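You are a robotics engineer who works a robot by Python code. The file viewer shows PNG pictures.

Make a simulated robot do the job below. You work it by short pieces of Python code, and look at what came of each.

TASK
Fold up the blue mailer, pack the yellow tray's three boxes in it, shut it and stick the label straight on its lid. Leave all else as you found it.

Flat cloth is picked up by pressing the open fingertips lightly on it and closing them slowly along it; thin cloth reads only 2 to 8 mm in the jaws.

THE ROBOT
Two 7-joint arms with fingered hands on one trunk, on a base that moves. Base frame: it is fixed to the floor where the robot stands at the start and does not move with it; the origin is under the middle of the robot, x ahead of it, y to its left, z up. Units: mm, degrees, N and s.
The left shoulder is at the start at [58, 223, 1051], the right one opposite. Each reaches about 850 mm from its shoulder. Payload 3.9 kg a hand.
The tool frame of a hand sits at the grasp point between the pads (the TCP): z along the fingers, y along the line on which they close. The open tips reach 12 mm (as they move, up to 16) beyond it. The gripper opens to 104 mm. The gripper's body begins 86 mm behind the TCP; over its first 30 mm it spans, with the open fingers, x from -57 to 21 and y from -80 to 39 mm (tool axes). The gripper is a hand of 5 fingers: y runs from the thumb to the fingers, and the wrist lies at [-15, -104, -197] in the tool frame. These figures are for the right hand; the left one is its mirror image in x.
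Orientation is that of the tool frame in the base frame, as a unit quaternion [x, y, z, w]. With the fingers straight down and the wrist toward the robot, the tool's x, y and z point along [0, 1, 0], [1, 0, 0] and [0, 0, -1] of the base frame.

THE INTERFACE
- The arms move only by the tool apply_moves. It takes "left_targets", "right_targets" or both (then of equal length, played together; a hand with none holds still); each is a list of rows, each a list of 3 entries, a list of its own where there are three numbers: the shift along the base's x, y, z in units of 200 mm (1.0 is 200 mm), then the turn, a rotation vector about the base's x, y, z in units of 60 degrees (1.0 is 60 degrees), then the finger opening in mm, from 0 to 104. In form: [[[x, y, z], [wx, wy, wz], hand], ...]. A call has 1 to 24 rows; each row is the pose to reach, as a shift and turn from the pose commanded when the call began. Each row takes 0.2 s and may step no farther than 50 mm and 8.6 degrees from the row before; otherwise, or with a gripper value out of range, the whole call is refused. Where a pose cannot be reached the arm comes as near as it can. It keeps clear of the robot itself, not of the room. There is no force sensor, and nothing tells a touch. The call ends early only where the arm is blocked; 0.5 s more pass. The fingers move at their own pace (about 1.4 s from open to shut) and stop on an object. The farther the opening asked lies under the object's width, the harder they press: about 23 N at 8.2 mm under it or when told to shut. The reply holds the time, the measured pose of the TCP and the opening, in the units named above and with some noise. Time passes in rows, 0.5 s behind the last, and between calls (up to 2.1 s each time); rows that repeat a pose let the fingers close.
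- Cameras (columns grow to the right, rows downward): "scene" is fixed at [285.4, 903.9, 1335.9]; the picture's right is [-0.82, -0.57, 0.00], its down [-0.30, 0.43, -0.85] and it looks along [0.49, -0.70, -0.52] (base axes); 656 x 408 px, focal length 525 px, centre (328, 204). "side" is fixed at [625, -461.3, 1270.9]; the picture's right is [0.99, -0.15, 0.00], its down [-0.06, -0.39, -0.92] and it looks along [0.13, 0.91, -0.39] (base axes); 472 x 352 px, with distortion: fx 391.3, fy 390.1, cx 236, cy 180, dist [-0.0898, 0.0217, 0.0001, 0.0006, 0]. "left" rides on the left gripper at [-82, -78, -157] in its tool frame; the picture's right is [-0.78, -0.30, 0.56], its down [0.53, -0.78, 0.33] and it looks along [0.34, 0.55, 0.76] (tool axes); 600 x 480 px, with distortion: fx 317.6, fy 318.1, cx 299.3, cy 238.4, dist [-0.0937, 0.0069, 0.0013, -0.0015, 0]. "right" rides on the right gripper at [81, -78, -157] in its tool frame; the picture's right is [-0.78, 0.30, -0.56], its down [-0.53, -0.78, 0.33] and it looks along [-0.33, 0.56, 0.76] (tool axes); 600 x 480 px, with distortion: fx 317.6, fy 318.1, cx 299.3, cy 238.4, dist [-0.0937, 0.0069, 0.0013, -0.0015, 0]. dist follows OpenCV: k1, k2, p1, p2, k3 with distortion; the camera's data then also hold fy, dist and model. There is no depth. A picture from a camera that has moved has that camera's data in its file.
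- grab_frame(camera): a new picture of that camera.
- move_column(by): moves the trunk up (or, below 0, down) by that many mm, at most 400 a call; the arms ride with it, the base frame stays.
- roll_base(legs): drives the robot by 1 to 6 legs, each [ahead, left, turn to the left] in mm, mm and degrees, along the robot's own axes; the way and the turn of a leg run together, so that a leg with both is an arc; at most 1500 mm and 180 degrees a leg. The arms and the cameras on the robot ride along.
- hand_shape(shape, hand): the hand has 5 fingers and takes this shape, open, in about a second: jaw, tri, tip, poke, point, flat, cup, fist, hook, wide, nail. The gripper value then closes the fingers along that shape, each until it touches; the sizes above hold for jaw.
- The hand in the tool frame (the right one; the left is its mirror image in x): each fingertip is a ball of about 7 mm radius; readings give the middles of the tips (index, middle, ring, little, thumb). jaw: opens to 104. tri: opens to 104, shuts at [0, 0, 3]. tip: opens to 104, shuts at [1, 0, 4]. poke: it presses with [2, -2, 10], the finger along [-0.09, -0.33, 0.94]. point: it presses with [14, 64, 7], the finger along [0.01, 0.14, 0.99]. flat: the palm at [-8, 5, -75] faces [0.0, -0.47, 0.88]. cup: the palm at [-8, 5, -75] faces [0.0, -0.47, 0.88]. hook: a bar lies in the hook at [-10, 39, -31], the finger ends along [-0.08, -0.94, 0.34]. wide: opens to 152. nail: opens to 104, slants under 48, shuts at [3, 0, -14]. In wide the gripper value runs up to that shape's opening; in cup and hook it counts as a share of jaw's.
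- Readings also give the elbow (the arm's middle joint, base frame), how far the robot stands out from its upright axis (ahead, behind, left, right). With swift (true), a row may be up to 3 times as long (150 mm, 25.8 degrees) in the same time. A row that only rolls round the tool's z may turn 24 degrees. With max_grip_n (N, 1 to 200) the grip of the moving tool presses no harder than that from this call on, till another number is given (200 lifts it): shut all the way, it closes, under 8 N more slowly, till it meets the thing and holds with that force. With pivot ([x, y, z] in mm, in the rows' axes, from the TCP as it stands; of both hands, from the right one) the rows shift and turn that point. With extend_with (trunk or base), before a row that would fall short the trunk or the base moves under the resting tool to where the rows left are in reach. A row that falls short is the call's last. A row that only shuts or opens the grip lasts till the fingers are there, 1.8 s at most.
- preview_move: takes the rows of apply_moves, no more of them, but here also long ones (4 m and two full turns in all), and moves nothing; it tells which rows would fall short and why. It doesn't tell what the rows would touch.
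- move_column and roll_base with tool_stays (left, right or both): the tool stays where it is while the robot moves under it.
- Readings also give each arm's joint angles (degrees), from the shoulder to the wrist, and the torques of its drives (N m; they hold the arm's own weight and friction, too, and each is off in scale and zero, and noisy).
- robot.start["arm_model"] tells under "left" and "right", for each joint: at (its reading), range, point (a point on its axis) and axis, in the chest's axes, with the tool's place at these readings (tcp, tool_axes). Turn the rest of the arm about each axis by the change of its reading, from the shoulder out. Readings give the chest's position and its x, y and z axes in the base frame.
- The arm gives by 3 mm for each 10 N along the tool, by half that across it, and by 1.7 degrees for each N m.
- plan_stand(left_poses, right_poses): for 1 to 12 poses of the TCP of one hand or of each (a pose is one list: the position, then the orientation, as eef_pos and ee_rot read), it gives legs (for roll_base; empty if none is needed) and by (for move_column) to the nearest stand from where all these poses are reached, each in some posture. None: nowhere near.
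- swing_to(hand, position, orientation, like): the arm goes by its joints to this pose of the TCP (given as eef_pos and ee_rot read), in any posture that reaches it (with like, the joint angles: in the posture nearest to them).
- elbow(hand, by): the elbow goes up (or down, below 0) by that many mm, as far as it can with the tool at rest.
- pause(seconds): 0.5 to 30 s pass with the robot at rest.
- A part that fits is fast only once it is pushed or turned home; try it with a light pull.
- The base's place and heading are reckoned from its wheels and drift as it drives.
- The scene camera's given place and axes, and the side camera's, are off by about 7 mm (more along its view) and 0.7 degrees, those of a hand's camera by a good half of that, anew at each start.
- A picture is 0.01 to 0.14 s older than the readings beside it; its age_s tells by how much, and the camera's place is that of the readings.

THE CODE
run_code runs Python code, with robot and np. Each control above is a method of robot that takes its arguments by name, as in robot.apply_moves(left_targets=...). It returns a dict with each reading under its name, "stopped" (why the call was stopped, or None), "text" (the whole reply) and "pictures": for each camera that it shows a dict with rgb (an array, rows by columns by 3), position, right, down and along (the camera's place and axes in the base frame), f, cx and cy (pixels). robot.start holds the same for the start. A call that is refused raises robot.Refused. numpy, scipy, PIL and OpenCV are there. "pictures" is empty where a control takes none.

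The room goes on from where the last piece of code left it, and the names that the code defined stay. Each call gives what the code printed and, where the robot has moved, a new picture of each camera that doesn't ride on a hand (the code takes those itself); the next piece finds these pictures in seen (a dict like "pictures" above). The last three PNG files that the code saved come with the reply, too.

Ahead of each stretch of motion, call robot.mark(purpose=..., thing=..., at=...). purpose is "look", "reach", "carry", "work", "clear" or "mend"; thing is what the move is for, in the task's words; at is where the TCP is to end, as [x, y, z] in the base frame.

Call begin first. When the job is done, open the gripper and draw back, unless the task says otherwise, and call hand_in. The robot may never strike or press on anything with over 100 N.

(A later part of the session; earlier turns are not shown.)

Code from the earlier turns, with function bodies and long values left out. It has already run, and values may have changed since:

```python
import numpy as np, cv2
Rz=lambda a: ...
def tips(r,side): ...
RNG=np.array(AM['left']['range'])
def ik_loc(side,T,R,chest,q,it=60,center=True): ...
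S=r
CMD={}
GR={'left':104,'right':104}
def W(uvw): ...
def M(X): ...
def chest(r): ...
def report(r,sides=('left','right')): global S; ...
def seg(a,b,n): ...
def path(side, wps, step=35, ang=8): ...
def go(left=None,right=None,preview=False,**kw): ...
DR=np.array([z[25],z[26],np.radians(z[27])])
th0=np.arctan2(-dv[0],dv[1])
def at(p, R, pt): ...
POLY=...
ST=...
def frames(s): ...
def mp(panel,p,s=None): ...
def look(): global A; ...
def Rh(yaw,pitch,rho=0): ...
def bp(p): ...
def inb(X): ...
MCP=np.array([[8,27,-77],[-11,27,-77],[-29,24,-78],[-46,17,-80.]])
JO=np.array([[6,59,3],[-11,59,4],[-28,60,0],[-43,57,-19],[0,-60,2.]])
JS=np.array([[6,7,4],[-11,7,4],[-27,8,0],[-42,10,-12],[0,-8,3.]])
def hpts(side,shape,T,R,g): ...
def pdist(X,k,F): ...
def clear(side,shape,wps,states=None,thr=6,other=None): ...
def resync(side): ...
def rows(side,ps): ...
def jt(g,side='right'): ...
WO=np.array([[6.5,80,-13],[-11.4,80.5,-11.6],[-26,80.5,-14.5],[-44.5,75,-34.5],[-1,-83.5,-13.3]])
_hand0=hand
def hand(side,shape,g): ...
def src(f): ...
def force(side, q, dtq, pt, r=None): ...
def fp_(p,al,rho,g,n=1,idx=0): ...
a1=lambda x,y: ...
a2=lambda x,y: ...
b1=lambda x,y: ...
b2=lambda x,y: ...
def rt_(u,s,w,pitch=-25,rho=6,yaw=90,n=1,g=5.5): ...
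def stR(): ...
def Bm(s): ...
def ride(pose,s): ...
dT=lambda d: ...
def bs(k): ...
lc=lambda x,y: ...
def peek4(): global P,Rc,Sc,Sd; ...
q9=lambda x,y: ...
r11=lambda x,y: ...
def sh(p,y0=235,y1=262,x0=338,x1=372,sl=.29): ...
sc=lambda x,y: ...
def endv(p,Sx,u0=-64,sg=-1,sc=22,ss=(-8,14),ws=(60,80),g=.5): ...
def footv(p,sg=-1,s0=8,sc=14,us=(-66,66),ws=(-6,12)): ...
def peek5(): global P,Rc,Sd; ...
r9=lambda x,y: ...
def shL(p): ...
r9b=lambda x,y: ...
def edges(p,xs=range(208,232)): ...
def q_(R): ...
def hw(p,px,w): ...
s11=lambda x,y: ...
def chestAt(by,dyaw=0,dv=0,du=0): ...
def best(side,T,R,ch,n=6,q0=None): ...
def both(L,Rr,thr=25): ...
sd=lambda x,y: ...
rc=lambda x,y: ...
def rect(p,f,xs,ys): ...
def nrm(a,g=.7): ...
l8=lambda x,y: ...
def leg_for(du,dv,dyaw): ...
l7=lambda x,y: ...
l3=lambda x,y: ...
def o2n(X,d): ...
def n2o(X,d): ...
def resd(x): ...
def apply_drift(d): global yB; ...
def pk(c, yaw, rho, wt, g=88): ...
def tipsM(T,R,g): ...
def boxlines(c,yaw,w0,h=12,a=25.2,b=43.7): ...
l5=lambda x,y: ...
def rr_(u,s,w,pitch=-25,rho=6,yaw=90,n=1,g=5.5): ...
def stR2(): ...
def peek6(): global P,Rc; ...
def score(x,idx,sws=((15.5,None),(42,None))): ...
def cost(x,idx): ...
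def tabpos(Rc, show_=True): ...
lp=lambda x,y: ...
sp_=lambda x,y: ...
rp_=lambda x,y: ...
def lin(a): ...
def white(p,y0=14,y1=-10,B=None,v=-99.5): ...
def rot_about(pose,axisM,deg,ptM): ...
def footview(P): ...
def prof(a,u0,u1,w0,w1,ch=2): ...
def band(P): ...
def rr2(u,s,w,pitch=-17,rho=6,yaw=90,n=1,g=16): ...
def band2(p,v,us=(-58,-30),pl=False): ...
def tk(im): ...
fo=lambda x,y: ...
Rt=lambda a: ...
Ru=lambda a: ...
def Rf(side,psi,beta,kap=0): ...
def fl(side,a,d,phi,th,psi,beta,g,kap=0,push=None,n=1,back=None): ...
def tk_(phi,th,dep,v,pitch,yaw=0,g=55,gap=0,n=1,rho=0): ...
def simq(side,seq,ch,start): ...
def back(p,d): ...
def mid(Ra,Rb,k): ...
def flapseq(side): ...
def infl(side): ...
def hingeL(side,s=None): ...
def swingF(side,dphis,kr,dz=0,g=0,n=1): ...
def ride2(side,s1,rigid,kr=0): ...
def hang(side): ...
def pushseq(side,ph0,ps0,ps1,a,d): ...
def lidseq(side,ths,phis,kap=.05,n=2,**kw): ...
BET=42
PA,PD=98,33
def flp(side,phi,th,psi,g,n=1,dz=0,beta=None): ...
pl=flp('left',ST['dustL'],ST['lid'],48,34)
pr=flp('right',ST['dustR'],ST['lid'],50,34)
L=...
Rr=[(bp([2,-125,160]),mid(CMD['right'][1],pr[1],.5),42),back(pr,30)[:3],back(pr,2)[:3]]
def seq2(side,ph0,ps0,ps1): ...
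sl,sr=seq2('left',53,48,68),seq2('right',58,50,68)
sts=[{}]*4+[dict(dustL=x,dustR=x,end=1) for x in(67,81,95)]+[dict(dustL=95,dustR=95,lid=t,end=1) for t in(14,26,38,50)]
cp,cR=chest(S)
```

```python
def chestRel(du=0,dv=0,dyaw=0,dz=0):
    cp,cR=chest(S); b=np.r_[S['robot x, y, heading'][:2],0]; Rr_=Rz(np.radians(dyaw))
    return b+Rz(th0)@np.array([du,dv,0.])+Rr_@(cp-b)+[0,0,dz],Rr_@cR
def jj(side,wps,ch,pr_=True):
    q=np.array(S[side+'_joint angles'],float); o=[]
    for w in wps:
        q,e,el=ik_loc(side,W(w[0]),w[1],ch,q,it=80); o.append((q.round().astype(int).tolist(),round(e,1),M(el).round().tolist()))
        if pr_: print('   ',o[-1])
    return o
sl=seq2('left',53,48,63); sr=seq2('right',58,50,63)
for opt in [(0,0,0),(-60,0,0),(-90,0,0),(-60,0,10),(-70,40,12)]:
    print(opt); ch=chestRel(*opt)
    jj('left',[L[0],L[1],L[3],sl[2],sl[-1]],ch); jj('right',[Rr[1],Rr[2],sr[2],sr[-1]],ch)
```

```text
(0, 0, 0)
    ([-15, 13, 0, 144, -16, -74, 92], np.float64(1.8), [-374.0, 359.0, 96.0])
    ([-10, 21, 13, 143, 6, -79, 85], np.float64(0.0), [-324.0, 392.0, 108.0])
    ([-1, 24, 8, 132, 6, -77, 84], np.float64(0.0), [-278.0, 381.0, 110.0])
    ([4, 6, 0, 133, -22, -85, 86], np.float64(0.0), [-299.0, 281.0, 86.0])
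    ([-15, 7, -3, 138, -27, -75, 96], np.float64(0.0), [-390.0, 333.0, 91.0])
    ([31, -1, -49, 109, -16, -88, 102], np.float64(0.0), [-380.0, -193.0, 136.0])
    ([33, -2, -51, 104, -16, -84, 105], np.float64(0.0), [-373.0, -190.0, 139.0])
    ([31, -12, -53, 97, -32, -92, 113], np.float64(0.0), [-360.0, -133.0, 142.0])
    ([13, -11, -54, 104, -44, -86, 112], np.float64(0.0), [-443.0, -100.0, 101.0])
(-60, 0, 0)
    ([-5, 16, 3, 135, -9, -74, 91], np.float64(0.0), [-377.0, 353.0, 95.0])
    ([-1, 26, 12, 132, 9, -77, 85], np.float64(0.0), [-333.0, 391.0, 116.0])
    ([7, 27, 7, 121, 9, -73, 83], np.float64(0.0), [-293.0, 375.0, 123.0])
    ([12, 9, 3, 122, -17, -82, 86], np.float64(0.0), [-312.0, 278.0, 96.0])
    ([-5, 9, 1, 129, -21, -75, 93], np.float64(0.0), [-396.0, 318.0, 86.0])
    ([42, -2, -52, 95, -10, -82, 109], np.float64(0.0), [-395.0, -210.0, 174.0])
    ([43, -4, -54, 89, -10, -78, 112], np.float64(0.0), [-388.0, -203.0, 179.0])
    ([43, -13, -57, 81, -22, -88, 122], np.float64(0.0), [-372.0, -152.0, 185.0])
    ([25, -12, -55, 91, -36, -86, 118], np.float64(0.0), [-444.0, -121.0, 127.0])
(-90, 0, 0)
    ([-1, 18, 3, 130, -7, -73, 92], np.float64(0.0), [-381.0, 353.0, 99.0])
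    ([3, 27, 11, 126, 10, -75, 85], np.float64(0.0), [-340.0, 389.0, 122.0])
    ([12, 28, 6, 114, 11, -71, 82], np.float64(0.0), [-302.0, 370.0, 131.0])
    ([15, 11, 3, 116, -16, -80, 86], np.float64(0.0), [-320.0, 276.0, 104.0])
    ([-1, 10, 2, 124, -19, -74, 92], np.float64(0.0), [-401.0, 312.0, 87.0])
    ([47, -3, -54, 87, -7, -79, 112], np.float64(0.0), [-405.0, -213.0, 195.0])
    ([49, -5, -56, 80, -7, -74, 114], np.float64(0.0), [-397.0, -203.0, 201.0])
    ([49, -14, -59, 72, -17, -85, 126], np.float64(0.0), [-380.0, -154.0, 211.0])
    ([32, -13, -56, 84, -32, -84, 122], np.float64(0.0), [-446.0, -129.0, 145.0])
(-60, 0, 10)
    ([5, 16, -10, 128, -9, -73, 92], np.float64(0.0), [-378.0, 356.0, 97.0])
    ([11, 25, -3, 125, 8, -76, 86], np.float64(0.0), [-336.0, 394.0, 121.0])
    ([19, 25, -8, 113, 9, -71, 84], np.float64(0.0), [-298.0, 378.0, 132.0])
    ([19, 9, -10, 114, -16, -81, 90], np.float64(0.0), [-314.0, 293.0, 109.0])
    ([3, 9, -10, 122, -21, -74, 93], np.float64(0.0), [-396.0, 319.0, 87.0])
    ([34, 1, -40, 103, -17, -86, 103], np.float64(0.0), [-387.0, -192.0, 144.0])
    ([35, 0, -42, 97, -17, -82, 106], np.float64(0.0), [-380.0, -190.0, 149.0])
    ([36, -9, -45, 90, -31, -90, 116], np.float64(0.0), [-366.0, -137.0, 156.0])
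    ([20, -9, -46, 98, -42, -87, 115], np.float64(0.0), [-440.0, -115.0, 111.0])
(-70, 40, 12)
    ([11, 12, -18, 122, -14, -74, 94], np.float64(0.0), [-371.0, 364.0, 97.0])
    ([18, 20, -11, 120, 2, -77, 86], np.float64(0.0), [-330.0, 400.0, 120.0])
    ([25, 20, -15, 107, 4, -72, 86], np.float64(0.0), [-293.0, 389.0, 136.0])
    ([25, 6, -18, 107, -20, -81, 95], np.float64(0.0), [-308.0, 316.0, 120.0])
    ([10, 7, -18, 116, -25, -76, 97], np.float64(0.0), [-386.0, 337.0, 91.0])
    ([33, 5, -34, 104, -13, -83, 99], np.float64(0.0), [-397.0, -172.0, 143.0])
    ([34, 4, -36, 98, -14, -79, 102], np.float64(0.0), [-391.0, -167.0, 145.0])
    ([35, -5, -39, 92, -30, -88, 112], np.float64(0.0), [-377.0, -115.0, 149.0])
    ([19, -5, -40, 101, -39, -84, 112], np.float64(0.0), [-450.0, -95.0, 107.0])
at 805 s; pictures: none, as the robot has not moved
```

```python
print(POLY['dustL'],POLY['tuck'],POLY['lid'],POLY['front'],sep='\n')
P_=np.array(POLY['dustL'])
for th in (20,30,38,44,50,56,62,70,80,90):
    s=dict(ST,lid=th,dustL=90); X=inb(np.array([mp('dustL',p,s) for p in P_])); pin_=inb(mp('dustL',(135.5+PA,97+PD,0),s))[0]
    print(th,X[:,[0,2]].round().tolist(),'pin',pin_.round())
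print(inb(mp('spL',(0,180,0))))
```

```text
[(135.5, 97), (136, 99), (140, 110), (150, 125), (169, 142), (192.7, 155.3), (236, 155.3), (258.5, 97)]
[(264, -93), (308, -91), (320, -85), (326, -73), (326, 73), (320, 85), (308, 91), (264, 93)]
[(135.5, -97), (264, -97), (264, 97), (135.5, 97)]
[(-68, -104.5), (-134, -104.5), (-134, -11), (-124, 0), (-134, 11), (-134, 104.5), (-68, 104.5)]
20 [[74.0, 67.0], [72.0, 67.0], [60.0, 68.0], [43.0, 74.0], [22.0, 88.0], [3.0, 108.0], [-8.0, 150.0], [43.0, 186.0]] pin [ 17.  97. 154.]
30 [[74.0, 67.0], [72.0, 67.0], [60.0, 66.0], [43.0, 69.0], [19.0, 79.0], [-3.0, 95.0], [-21.0, 134.0], [23.0, 179.0]] pin [  3.  97. 142.]
38 [[74.0, 67.0], [72.0, 67.0], [61.0, 64.0], [43.0, 64.0], [18.0, 71.0], [-6.0, 84.0], [-29.0, 120.0], [8.0, 171.0]] pin [ -7.  97. 132.]
44 [[74.0, 67.0], [72.0, 66.0], [61.0, 63.0], [43.0, 61.0], [18.0, 65.0], [-7.0, 75.0], [-34.0, 109.0], [-3.0, 163.0]] pin [-13.  97. 123.]
50 [[74.0, 67.0], [72.0, 66.0], [62.0, 61.0], [44.0, 58.0], [19.0, 59.0], [-7.0, 67.0], [-38.0, 98.0], [-12.0, 155.0]] pin [-18.  97. 114.]
56 [[74.0, 67.0], [73.0, 66.0], [62.0, 60.0], [45.0, 55.0], [20.0, 54.0], [-7.0, 58.0], [-41.0, 86.0], [-21.0, 145.0]] pin [-23.  97. 104.]
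62 [[74.0, 67.0], [73.0, 66.0], [63.0, 59.0], [47.0, 52.0], [21.0, 48.0], [-6.0, 50.0], [-42.0, 74.0], [-29.0, 135.0]] pin [-26.  97.  93.]
70 [[74.0, 67.0], [73.0, 66.0], [65.0, 57.0], [49.0, 48.0], [25.0, 41.0], [-2.0, 39.0], [-42.0, 57.0], [-37.0, 120.0]] pin [-29.  97.  79.]
80 [[74.0, 67.0], [73.0, 65.0], [66.0, 56.0], [53.0, 44.0], [30.0, 33.0], [4.0, 26.0], [-38.0, 37.0], [-44.0, 100.0]] pin [-29.  97.  61.]
90 [[74.0, 67.0], [73.0, 65.0], [69.0, 55.0], [57.0, 41.0], [37.0, 25.0], [12.0, 14.0], [-31.0, 18.0], [-48.0, 78.0]] pin [-26.  97.  43.]
[[ -0.   103.01  69.28]]
at 805 s; pictures: none, as the robot has not moved
```

```python
def clr(side,T,R,g,s,thr=12,shape='jaw'):
    X,r_,n_=hpts(side,shape,T,R,g); F=frames(s); o={}
    for k in POLY:
        if k.startswith('slot'): continue
        d=pdist(X,k,F)-r_; j=d.argmin()
        if d[j]<thr: o[k]=(round(float(d[j]),1),str(n_[j]))
    return o
for tk in (0,30,45,55):
    print('tuck',tk)
    for th in (2,26,38,50):
        for ps in (50,63):
            T,R,g,n=flp('right',95,th,ps,2); print('  ',th,ps,clr('right',T,R,2,dict(ST,lid=th,dustL=95,dustR=95,tuck=tk)))
print(MCP,JS,JO,WO)
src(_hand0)
```

```text
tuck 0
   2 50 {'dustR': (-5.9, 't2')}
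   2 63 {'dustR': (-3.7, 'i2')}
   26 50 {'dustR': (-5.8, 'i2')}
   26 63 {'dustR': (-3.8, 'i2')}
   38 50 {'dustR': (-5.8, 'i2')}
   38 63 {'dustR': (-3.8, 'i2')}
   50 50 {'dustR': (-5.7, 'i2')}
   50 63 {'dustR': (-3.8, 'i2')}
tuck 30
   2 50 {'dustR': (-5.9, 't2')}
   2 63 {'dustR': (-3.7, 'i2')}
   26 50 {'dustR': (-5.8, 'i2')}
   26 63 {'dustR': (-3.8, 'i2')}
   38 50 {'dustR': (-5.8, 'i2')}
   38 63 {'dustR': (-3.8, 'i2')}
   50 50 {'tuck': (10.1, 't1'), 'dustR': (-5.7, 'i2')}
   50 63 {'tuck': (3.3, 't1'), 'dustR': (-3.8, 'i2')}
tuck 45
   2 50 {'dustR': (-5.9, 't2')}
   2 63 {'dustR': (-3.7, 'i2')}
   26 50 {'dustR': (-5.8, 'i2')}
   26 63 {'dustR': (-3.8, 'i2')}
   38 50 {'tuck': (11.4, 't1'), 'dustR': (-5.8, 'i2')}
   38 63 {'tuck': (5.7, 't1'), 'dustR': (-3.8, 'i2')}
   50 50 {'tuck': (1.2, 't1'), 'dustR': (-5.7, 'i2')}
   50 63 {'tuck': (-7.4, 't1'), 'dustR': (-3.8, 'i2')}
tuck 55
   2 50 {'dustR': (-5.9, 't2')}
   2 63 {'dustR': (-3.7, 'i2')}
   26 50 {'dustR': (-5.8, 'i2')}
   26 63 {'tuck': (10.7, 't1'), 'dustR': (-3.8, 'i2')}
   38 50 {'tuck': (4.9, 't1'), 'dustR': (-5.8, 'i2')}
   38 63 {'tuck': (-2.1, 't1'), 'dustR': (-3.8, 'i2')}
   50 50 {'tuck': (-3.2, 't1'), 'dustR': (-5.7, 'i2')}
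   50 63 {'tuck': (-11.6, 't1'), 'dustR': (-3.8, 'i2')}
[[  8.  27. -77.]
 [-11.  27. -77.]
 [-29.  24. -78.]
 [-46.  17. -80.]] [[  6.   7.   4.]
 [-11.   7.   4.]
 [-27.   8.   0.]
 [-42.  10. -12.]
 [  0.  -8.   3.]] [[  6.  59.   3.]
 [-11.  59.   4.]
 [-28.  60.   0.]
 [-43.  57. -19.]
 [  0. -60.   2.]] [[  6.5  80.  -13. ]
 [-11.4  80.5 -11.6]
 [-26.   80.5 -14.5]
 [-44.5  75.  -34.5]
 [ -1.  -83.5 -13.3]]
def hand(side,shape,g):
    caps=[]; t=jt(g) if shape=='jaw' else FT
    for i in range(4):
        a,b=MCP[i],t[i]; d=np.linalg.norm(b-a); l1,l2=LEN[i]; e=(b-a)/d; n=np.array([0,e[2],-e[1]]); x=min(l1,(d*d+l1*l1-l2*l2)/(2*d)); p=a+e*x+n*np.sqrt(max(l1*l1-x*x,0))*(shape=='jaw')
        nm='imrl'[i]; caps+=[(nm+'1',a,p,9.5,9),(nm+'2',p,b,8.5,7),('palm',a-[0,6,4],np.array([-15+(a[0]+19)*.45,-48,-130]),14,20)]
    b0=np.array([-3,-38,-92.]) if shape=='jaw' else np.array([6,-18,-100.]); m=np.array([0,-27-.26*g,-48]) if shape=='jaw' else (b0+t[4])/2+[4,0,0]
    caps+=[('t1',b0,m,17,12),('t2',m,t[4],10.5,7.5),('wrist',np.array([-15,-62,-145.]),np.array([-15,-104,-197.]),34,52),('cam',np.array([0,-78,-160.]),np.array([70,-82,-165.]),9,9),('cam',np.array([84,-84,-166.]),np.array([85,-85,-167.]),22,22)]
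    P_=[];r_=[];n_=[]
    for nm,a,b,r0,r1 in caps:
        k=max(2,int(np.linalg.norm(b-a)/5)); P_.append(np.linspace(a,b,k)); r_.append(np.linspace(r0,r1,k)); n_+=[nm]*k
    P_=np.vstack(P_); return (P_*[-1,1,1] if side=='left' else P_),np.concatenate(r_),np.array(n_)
at 805 s; pictures: none, as the robot has not moved
```

```python
def tp(phi,th,dep,v,pitch,yaw=0,g=0,n=1,rho=0):
    s=dict(ST,lid=th,tuck=phi); R=Rh(ST['yaw']+yaw,pitch,rho)
    return at(mp('tuck',(264+dep,v,-1),s),R,[0,0,3]),R,g,n
for opt in [(-70,0,0,0),(-70,0,0,-100)]:
    ch=chestRel(*opt); print(opt)
    print(' Q'); jj('right',[tp(0,2,48,0,80),tp(45,2,48,0,55),tp(80,0,48,0,30),tp(95,0,48,0,20)],ch)
    print(" Q'"); jj('right',[tp(0,32,48,0,60),tp(45,32,48,0,32),tp(80,30,48,0,10)],ch)
    print(' final'); jj('right',[tk_(45,32,45,0,100),tk_(95,55,30,0,90),tk_(95,70,25,0,90),tk_(95,90,5,0,90)],ch)
```

```text
(-70, 0, 0, 0)
 Q
    ([52, -21, -81, 49, -77, -64, 113], np.float64(0.0), [-349.0, -117.0, 226.0])
    ([55, -15, -78, 74, -39, -69, 82], np.float64(0.0), [-346.0, -154.0, 231.0])
    ([70, -15, -83, 73, 3, -77, 77], np.float64(0.0), [-311.0, -169.0, 306.0])
    ([77, -17, -85, 67, 20, -75, 76], np.float64(0.0), [-302.0, -167.0, 338.0])
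 Q'
    ([43, -13, -77, 84, -53, -70, 78], np.float64(0.0), [-387.0, -146.0, 180.0])
    ([57, -13, -78, 88, -12, -87, 71], np.float64(0.0), [-343.0, -166.0, 238.0])
    ([79, -14, -89, 77, 32, -82, 81], np.float64(0.0), [-302.0, -181.0, 350.0])
 final
    ([40, -16, -85, 58, -103, -80, 117], np.float64(0.0), [-396.0, -124.0, 170.0])
    ([32, -14, -85, 58, -102, -78, 116], np.float64(0.0), [-428.0, -115.0, 144.0])
    ([30, -16, -86, 53, -104, -81, 120], np.float64(0.0), [-436.0, -104.0, 139.0])
    ([28, -18, -87, 44, -105, -84, 126], np.float64(0.0), [-438.0, -88.0, 140.0])
(-70, 0, 0, -100)
 Q
    ([61, -18, -79, 63, -62, -65, 99], np.float64(0.0), [-326.0, -147.0, 165.0])
    ([70, -15, -79, 80, -22, -77, 78], np.float64(0.0), [-312.0, -173.0, 205.0])
    ([90, -15, -86, 74, 23, -79, 81], np.float64(0.0), [-296.0, -180.0, 309.0])
    ([94, -16, -87, 68, 38, -76, 77], np.float64(0.0), [-296.0, -171.0, 332.0])
 Q'
    ([57, -14, -76, 91, -38, -80, 71], np.float64(0.0), [-341.0, -162.0, 141.0])
    ([89, -13, -88, 91, 19, -91, 88], np.float64(0.0), [-298.0, -193.0, 301.0])
    ([99, -14, -91, 77, 52, -81, 83], np.float64(0.0), [-300.0, -182.0, 356.0])
 final
    ([46, -13, -82, 75, -94, -73, 102], np.float64(0.0), [-375.0, -151.0, 92.0])
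    ([37, -11, -81, 78, -94, -71, 99], np.float64(0.0), [-413.0, -142.0, 55.0])
    ([34, -11, -82, 75, -97, -73, 102], np.float64(0.0), [-426.0, -137.0, 45.0])
    ([32, -11, -83, 71, -100, -75, 106], np.float64(0.0), [-433.0, -131.0, 40.0])
at 805 s; pictures: none, as the robot has not moved
```

```python
for s_ in('left','right'):
    print(s_,'tcp',inb(M(CMD[s_][0])).round(),'tips',inb(M(tips(S,s_))).round().tolist(),hang(s_))
for k,sg in(('dustL',1),('dustR',-1)):
    print(k,inb(np.array([mp(k,(p[0],sg*p[1],0)) for p in POLY['dustL']])).round().tolist())
print(pl[0],inb(pl[0]),pr[0],inb(pr[0]))
```

```text
left tcp [[-13.  36. 131.]] tips [[9.0, 62.0, 135.0], [1.0, 68.0, 122.0], [-9.0, 75.0, 111.0], [-24.0, 86.0, 105.0], [-30.0, 4.0, 131.0]] [58.9 34.9  0.8]
right tcp [[   4. -110.  136.]] tips [[33.0, -129.0, 139.0], [26.0, -136.0, 126.0], [18.0, -146.0, 115.0], [7.0, -162.0, 110.0], [-22.0, -84.0, 134.0]] [43.2 35.   0.9]
dustL [[74.0, 97.0, 67.0], [73.0, 98.0, 68.0], [64.0, 105.0, 72.0], [53.0, 114.0, 83.0], [40.0, 124.0, 103.0], [31.0, 132.0, 127.0], [34.0, 132.0, 171.0], [82.0, 97.0, 190.0]]
dustR [[74.0, -97.0, 67.0], [73.0, -98.0, 68.0], [63.0, -104.0, 72.0], [51.0, -112.0, 83.0], [38.0, -121.0, 103.0], [28.0, -128.0, 127.0], [31.0, -128.0, 171.0], [82.0, -97.0, 190.0]]
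[ 90.38 160.29 168.68] [[ 52.97 119.   168.68]] [ 32.35 -68.23 168.78] [[  51.34 -116.77  168.78]]
at 805 s; pictures: none, as the robot has not moved
```

```python
pl=flp('left',ST['dustL'],ST['lid'],48,34,2); pr=flp('right',ST['dustR'],ST['lid'],50,34,2)
L=[(bp([-3,106,162]),mid(CMD['left'][1],pl[1],.7),40,2),(bp([14,136,182]),pl[1],36,1),back(pl,24)[:3]+(1,),pl]
Rr=[(bp([4,-122,152]),mid(CMD['right'][1],pr[1],.4),48,2),(bp([16,-132,176]),pr[1],40,1),back(pr,24)[:3]+(1,),pr]
clear('left','jaw',L,thr=9); clear('right','jaw',Rr,thr=9); both(L,Rr)
go(left=L,right=Rr,preview=True)
sl=seq2('left',ST['dustL'],48,63); sr=seq2('right',ST['dustR'],50,63)
both(L+sl,Rr+sr)
go(left=L+sl,right=Rr+sr,preview=True)
```

```text
0 wp 0 {}
1 wp 0 {}
2 wp 1 {'dustL': (1.9, 'i2')}
3 wp 2 {}
4 wp 3 {}
5 wp 3 {}
0 wp 0 {'dustR': (-4.1, 'i2')}
1 wp 0 {'dustR': (-0.2, 'i2')}
2 wp 1 {'dustR': (6.0, 'i2')}
3 wp 2 {}
4 wp 3 {}
5 wp 3 {}
[(117, 'cam', 'cam'), (157, 'cam', 'cam'), (184, 'cam', 'cam'), (175, 'cam', 'cam'), (163, 'cam', 'cam'), (152, 'cam', 'cam')]
6 rows: every row is in reach
left fingertips at the last pose, as now bent (base frame): [[773.0, 507.0, 993.0], [767.0, 516.0, 981.0], [758.0, 527.0, 971.0], [749.0, 544.0, 968.0], [716.0, 467.0, 990.0]]
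right fingertips at the last pose, as now bent (base frame): [[728.0, 232.0, 993.0], [718.0, 226.0, 981.0], [707.0, 219.0, 971.0], [692.0, 207.0, 968.0], [687.0, 290.0, 989.0]]
[(117, 'cam', 'cam'), (157, 'cam', 'cam'), (184, 'cam', 'cam'), (175, 'cam', 'cam'), (163, 'cam', 'cam'), (152, 'cam', 'cam'), (137, 'cam', 'cam'), (121, 'cam', 'cam'), (105, 'cam', 'cam'), (89, 'cam', 'cam'), (68, 'wrist', 'wrist'), (45, 'wrist', 'wrist'), (45, 'wrist', 'wrist'), (45, 'wrist', 'wrist'), (45, 'wrist', 'wrist'), (45, 'wrist', 'wrist'), (45, 'wrist', 'wrist'), (45, 'wrist', 'wrist'), (45, 'wrist', 'wrist'), (45, 'wrist', 'wrist')]
20 rows: every row is in reach
left fingertips at the last pose, as now bent (base frame): [[692.0, 503.0, 940.0], [683.0, 511.0, 928.0], [672.0, 519.0, 918.0], [659.0, 532.0, 915.0], [647.0, 449.0, 937.0]]
right fingertips at the last pose, as now bent (base frame): [[654.0, 259.0, 940.0], [643.0, 255.0, 927.0], [630.0, 251.0, 918.0], [613.0, 242.0, 915.0], [627.0, 325.0, 936.0]]
at 805 s; pictures: scene, side
```

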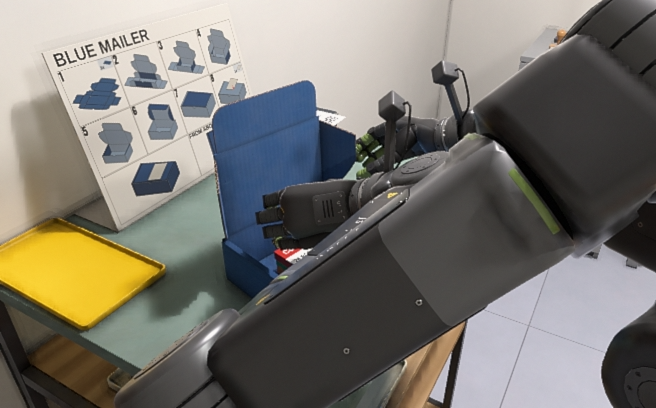

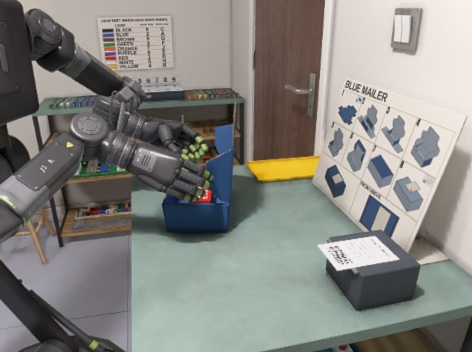

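```python
L=[(bp([-4,112,162]),mid(CMD['left'][1],pl[1],.7),42,2),(bp([9,138,182]),pl[1],38,1),back(pl,24)[:3]+(1,),pl]
Rr=[(bp([-3,-124,148]),mid(CMD['right'][1],pr[1],.4),52,2),(bp([11,-134,176]),pr[1],42,1),back(pr,24)[:3]+(1,),pr]
clear('left','jaw',L,thr=9); clear('right','jaw',Rr,thr=9)
robot.mark(purpose='mend',thing='blue mailer (dust flaps)',at=[float(x) for x in W(pr[0])])
r=go(left=L,right=Rr); look(); print(infl('left'),infl('right'))
```

```text
0 wp 0 {}
1 wp 0 {'dustL': (7.7, 'i2')}
2 wp 1 {'dustL': (4.6, 'i2')}
3 wp 2 {}
4 wp 3 {}
5 wp 3 {}
0 wp 0 {'dustR': (-4.1, 'i2')}
1 wp 0 {'dustR': (2.4, 'i2')}
2 wp 1 {}
3 wp 2 {}
4 wp 3 {}
5 wp 3 {}
left tcp [ 90.81 160.13 168.61] err [ 0.43 -0.16 -0.07] 0.6deg g 35.5 q [ 25.  75. -46. 132.   9. -69. 144.] tq [8.16, 9.32, 6.3, 2.28, -0.86, 0.16, -0.21]
   tips [[114.9, 168.0, 170.2], [108.3, 176.9, 157.2], [101.6, 189.0, 148.0], [92.3, 206.1, 144.7], [71.5, 144.4, 167.1]]
right tcp [ 31.44 -67.14 169.21] err [-0.9   1.09  0.43] 0.6deg g 34.7 q [ 44.   6. -63. 104.  -6. -87. 120.] tq [12.93, -0.91, 3.89, 5.64, -0.91, 0.6, 0.05]
   tips [[48.4, -86.0, 170.6], [38.1, -89.9, 158.0], [25.5, -97.0, 149.6], [10.4, -107.7, 146.0], [22.2, -43.7, 167.3]]
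  >> left joints allow a turn about the tool's z of: [80.0, -80.0]
  >> right joints allow a turn about the tool's z of: [60.0, -360.0]
[[102.8, 25.8, -23.8], [89.3, 36.2, -24.9], [79.5, 49.3, -27.9], [97.4, 35.0, 24.5]] [[103.0, 25.7, -22.1], [89.8, 36.0, -22.9], [80.7, 49.7, -26.1], [97.4, 37.2, 26.2]]
at 807 s; pictures: scene, side, a.png, b.png
```

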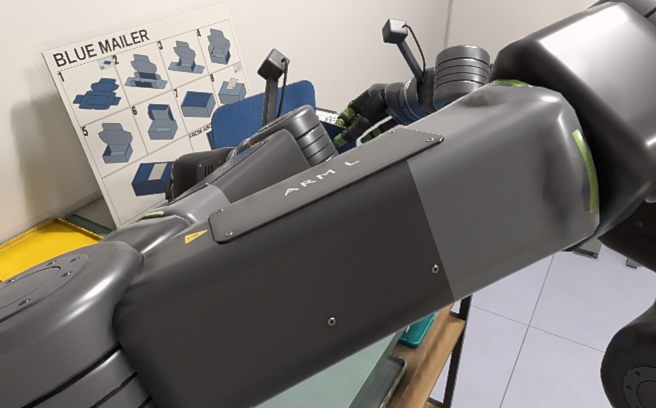

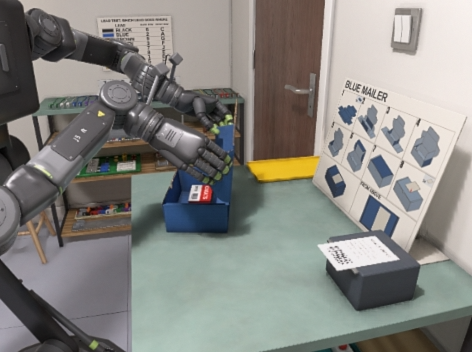

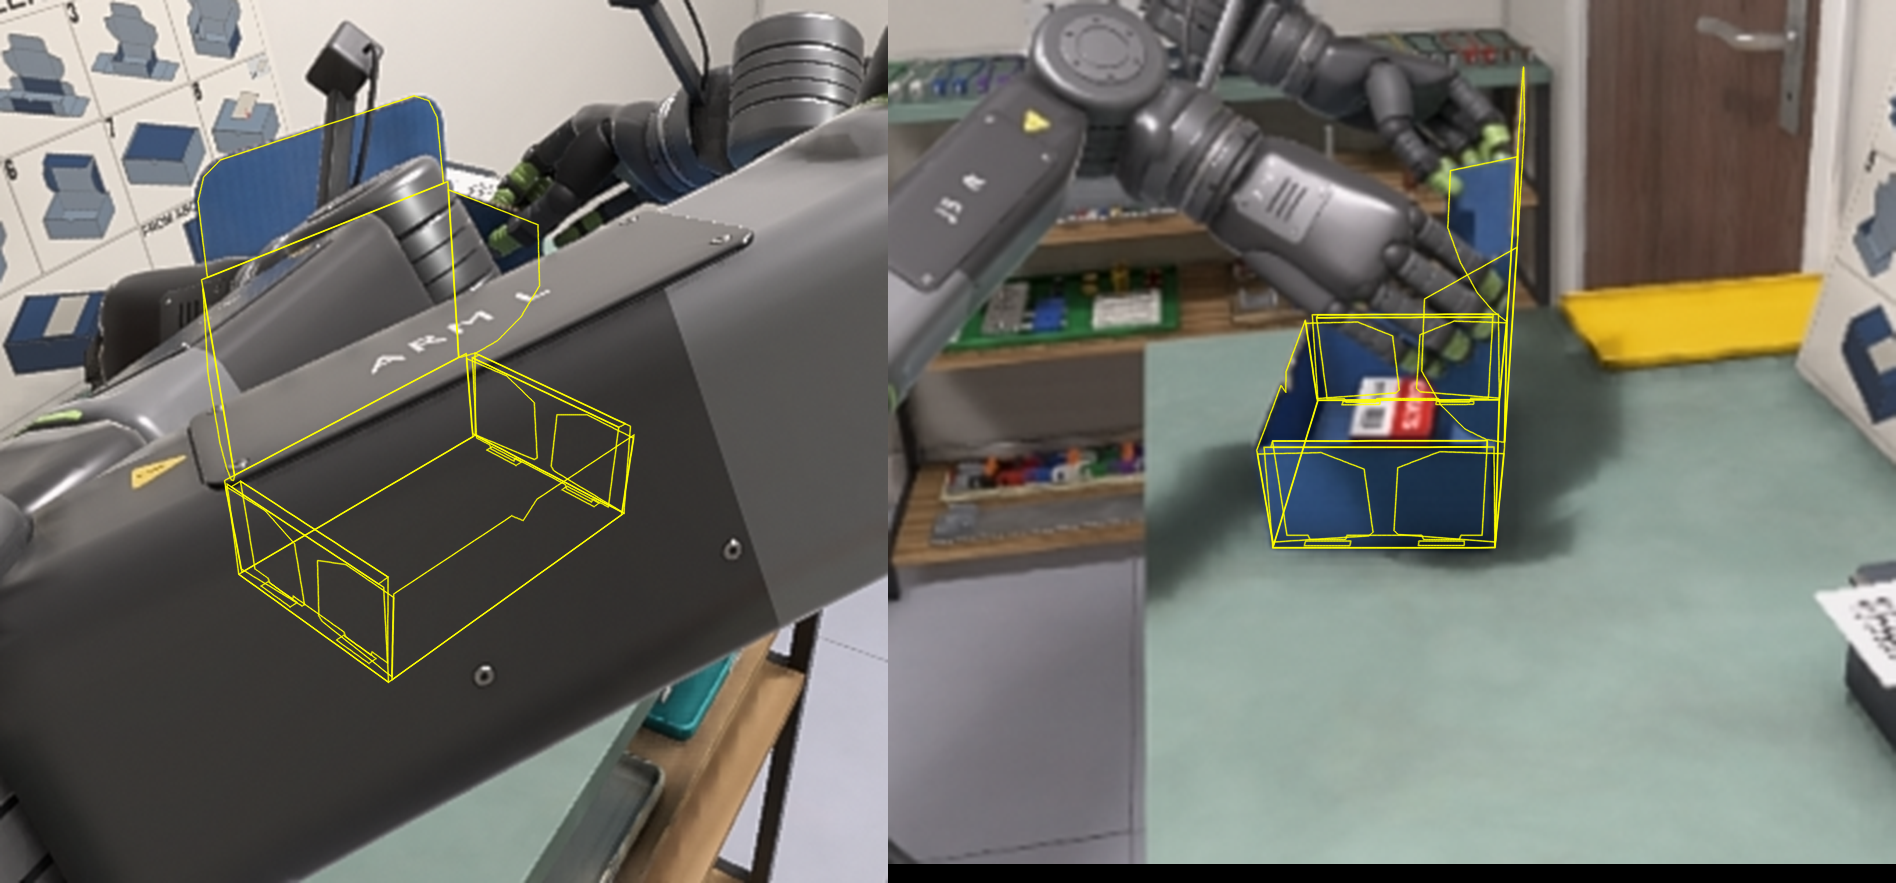

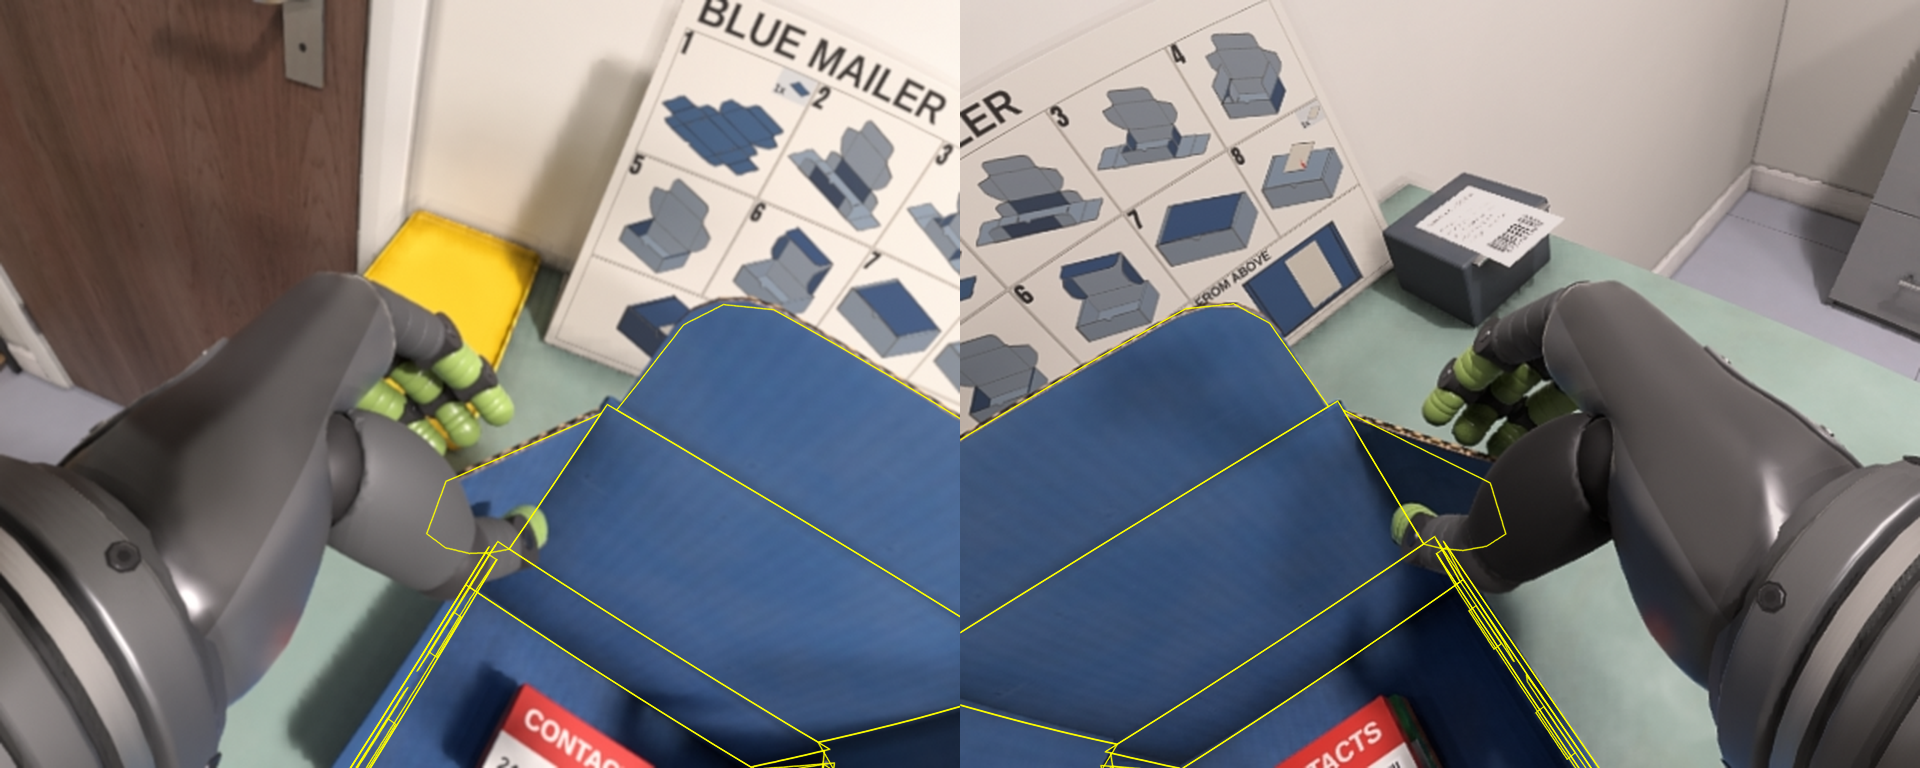

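```python
robot.mark(purpose='work',thing='blue mailer (dust flaps)',at=[float(x) for x in W(sr[2][0])])
r=go(left=[(None,None,0,1)],right=[(None,None,0,1)],max_grip_n=10)
print(infl('left'),infl('right'))
if 0.5<r['left_grip_width']<6 or True:
    sl=seq2('left',ST['dustL'],48,65); sr=seq2('right',ST['dustR'],50,65)
    both(sl,sr)
look()
```

```text
left tcp [ 90.72 160.24 168.41] err [ 0.34 -0.05 -0.27] 0.6deg g 1.0 q [ 25.  75. -46. 132.   9. -69. 144.] tq [8.96, 8.96, 6.18, 2.55, -0.78, 0.33, -0.21]
   tips [[99.1, 156.7, 170.4], [91.3, 165.9, 157.5], [81.2, 175.3, 147.8], [71.7, 191.8, 143.7], [83.9, 153.8, 167.0]]
right tcp [ 31.41 -67.54 169.31] err [-0.94  0.69  0.53] 0.5deg g 0.0 q [ 44.   6. -63. 104.  -6. -87. 120.] tq [13.01, -2.42, 3.87, 5.83, -0.71, 0.75, 0.11]
   tips [[39.5, -68.1, 170.9], [28.2, -72.4, 158.5], [16.4, -77.0, 148.7], [-2.4, -86.0, 145.7], [28.2, -57.3, 168.2]]
  >> left joints allow a turn about the tool's z of: [80.0, -80.0]
  >> right joints allow a turn about the tool's z of: [60.0, -360.0]
[[102.2, 27.1, -4.5], [88.7, 38.5, -4.9], [78.3, 51.7, -3.4], [97.9, 34.3, 8.9]] [[102.5, 28.6, -2.3], [89.4, 40.0, -3.3], [79.0, 52.0, -4.3], [98.9, 35.8, 11.4]]
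[(135, 'cam', 'cam'), (119, 'cam', 'cam'), (102, 'cam', 'cam'), (82, 'wrist', 'wrist'), (57, 'wrist', 'wrist'), (32, 'wrist', 'wrist'), (32, 'wrist', 'wrist'), (32, 'wrist', 'wrist'), (32, 'wrist', 'wrist'), (32, 'wrist', 'wrist'), (32, 'wrist', 'wrist'), (32, 'wrist', 'wrist'), (32, 'wrist', 'wrist'), (32, 'wrist', 'wrist')]
at 809 s; pictures: scene, side, a.png, b.png
```

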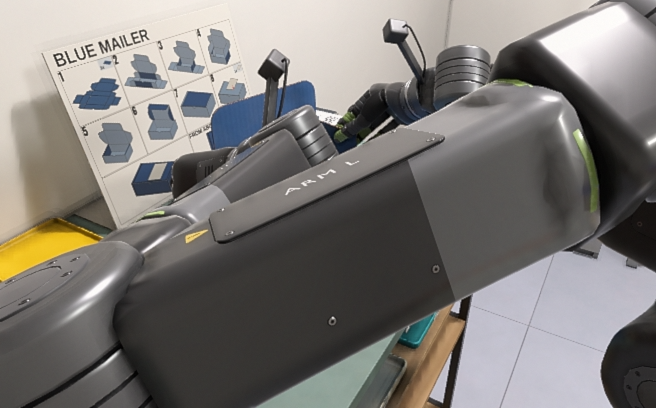

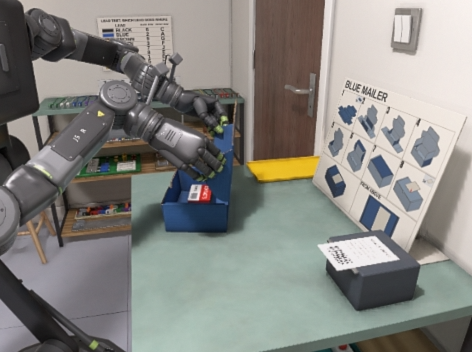

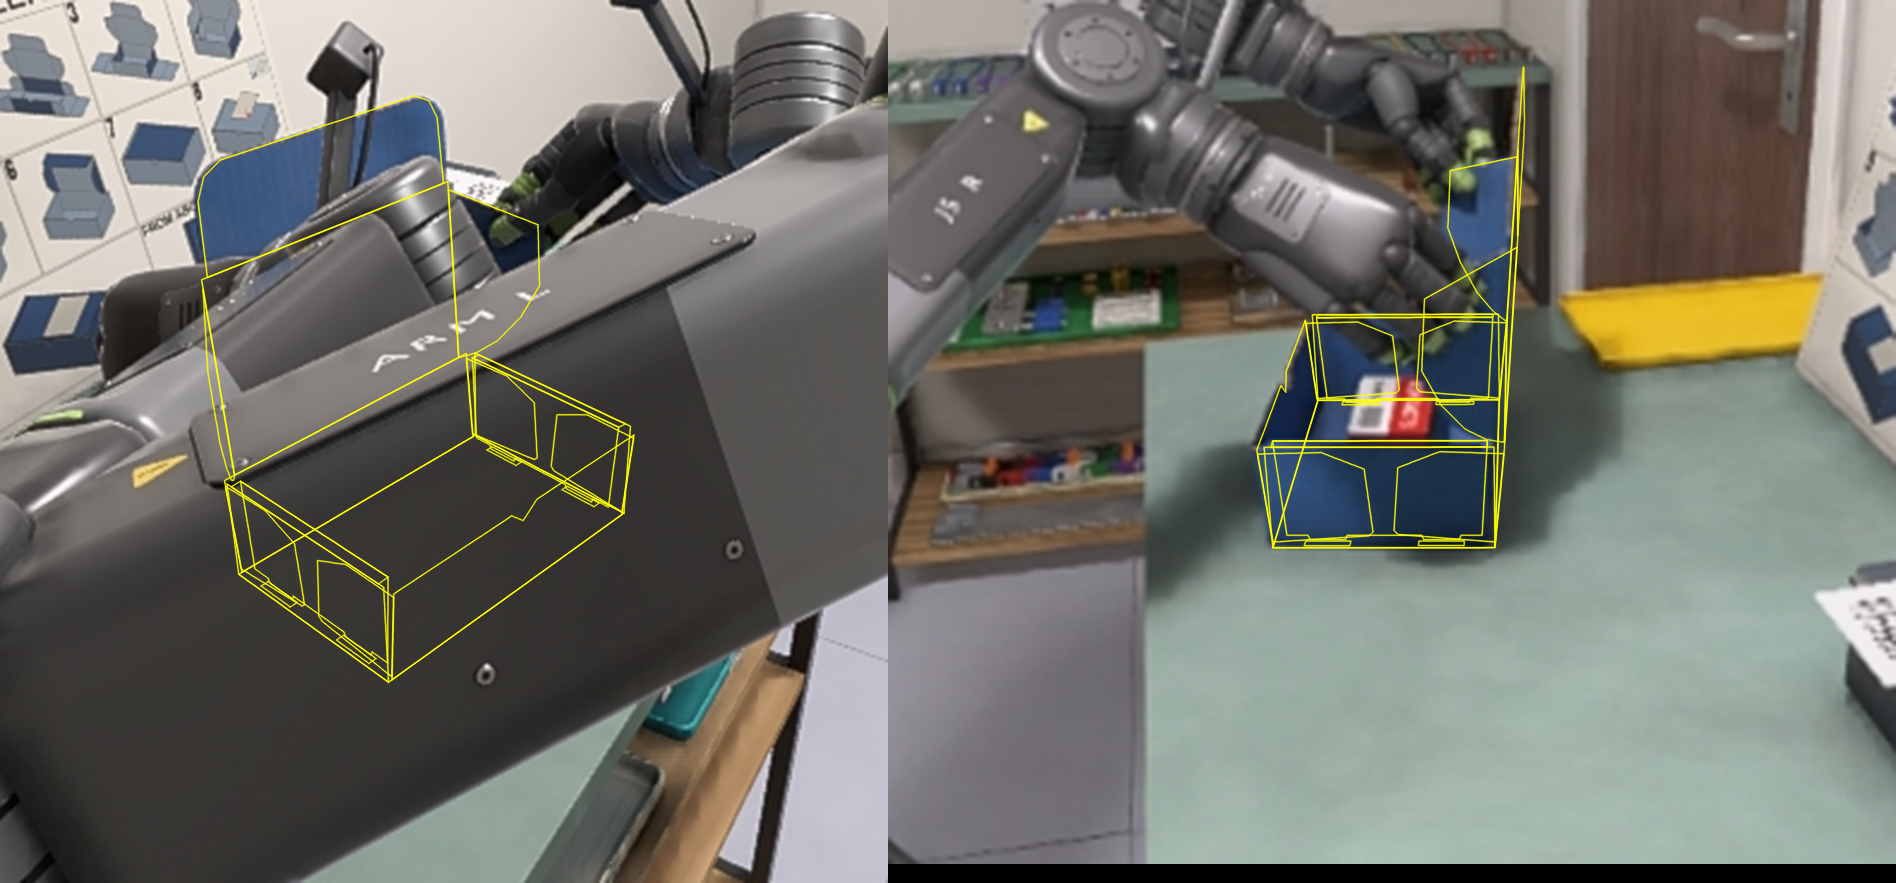

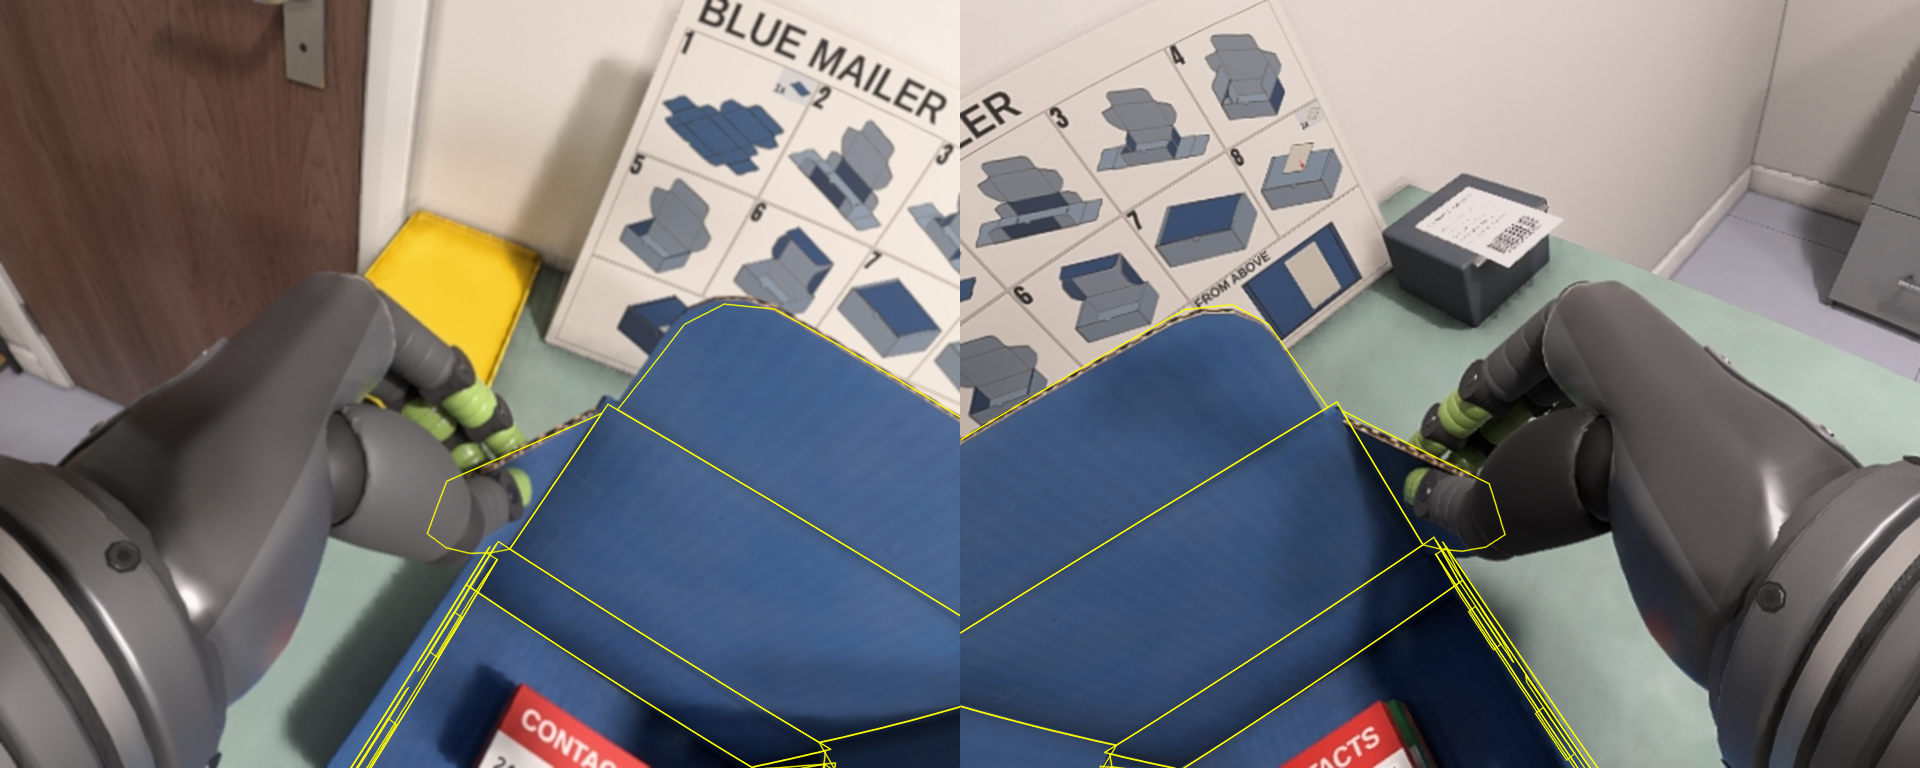

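```python
def sq(side,ph0,ph1,ps0,ps1): return [flp(side,ph0+(ph1-ph0)*k,ST['lid'],ps0+(ps1-ps0)*k,0,2) for k in(.33,.67,1)]
r=go(left=sq('left',53,92,48,65),right=sq('right',58,92,50,65))
ST.update(dustL=95,dustR=95); look(); print(infl('left'),infl('right'))
```

```text
left tcp [ 79.54 144.53 170.41] err [1.51 3.04 1.28] 0.5deg g 0.1 q [  31.   58.  -49.  133.    2. -100.  147.] tq [10.37, 4.12, 4.68, 4.39, -0.44, 1.4, -0.34]
   tips [[90.0, 146.4, 170.4], [78.5, 150.1, 159.5], [64.9, 155.0, 150.9], [52.2, 169.1, 145.5], [76.3, 136.3, 169.1]]
right tcp [ 28.56 -51.54 170.31] err [-2.64 -3.14  1.18] 0.6deg g 0.0 q [  47.   -4.  -69.   97.  -14. -102.  132.] tq [13.24, -5.99, 2.72, 6.22, -0.5, 1.3, 0.16]
   tips [[37.3, -56.5, 171.9], [24.2, -55.4, 159.5], [10.6, -53.4, 150.1], [-8.9, -60.3, 146.6], [29.9, -42.3, 168.7]]
  >> left joints allow a turn about the tool's z of: [120.0, -40.0]
  >> right joints allow a turn about the tool's z of: [30.0, -340.0]
[[101.8, 24.0, -9.6], [90.1, 35.2, -11.4], [80.7, 48.8, -14.1], [99.8, 35.9, 2.6]] [[103.2, 26.8, -8.6], [89.9, 38.7, -11.7], [79.6, 51.6, -14.1], [99.3, 38.1, 2.5]]
at 811 s; pictures: scene, side, a.png, b.png
```

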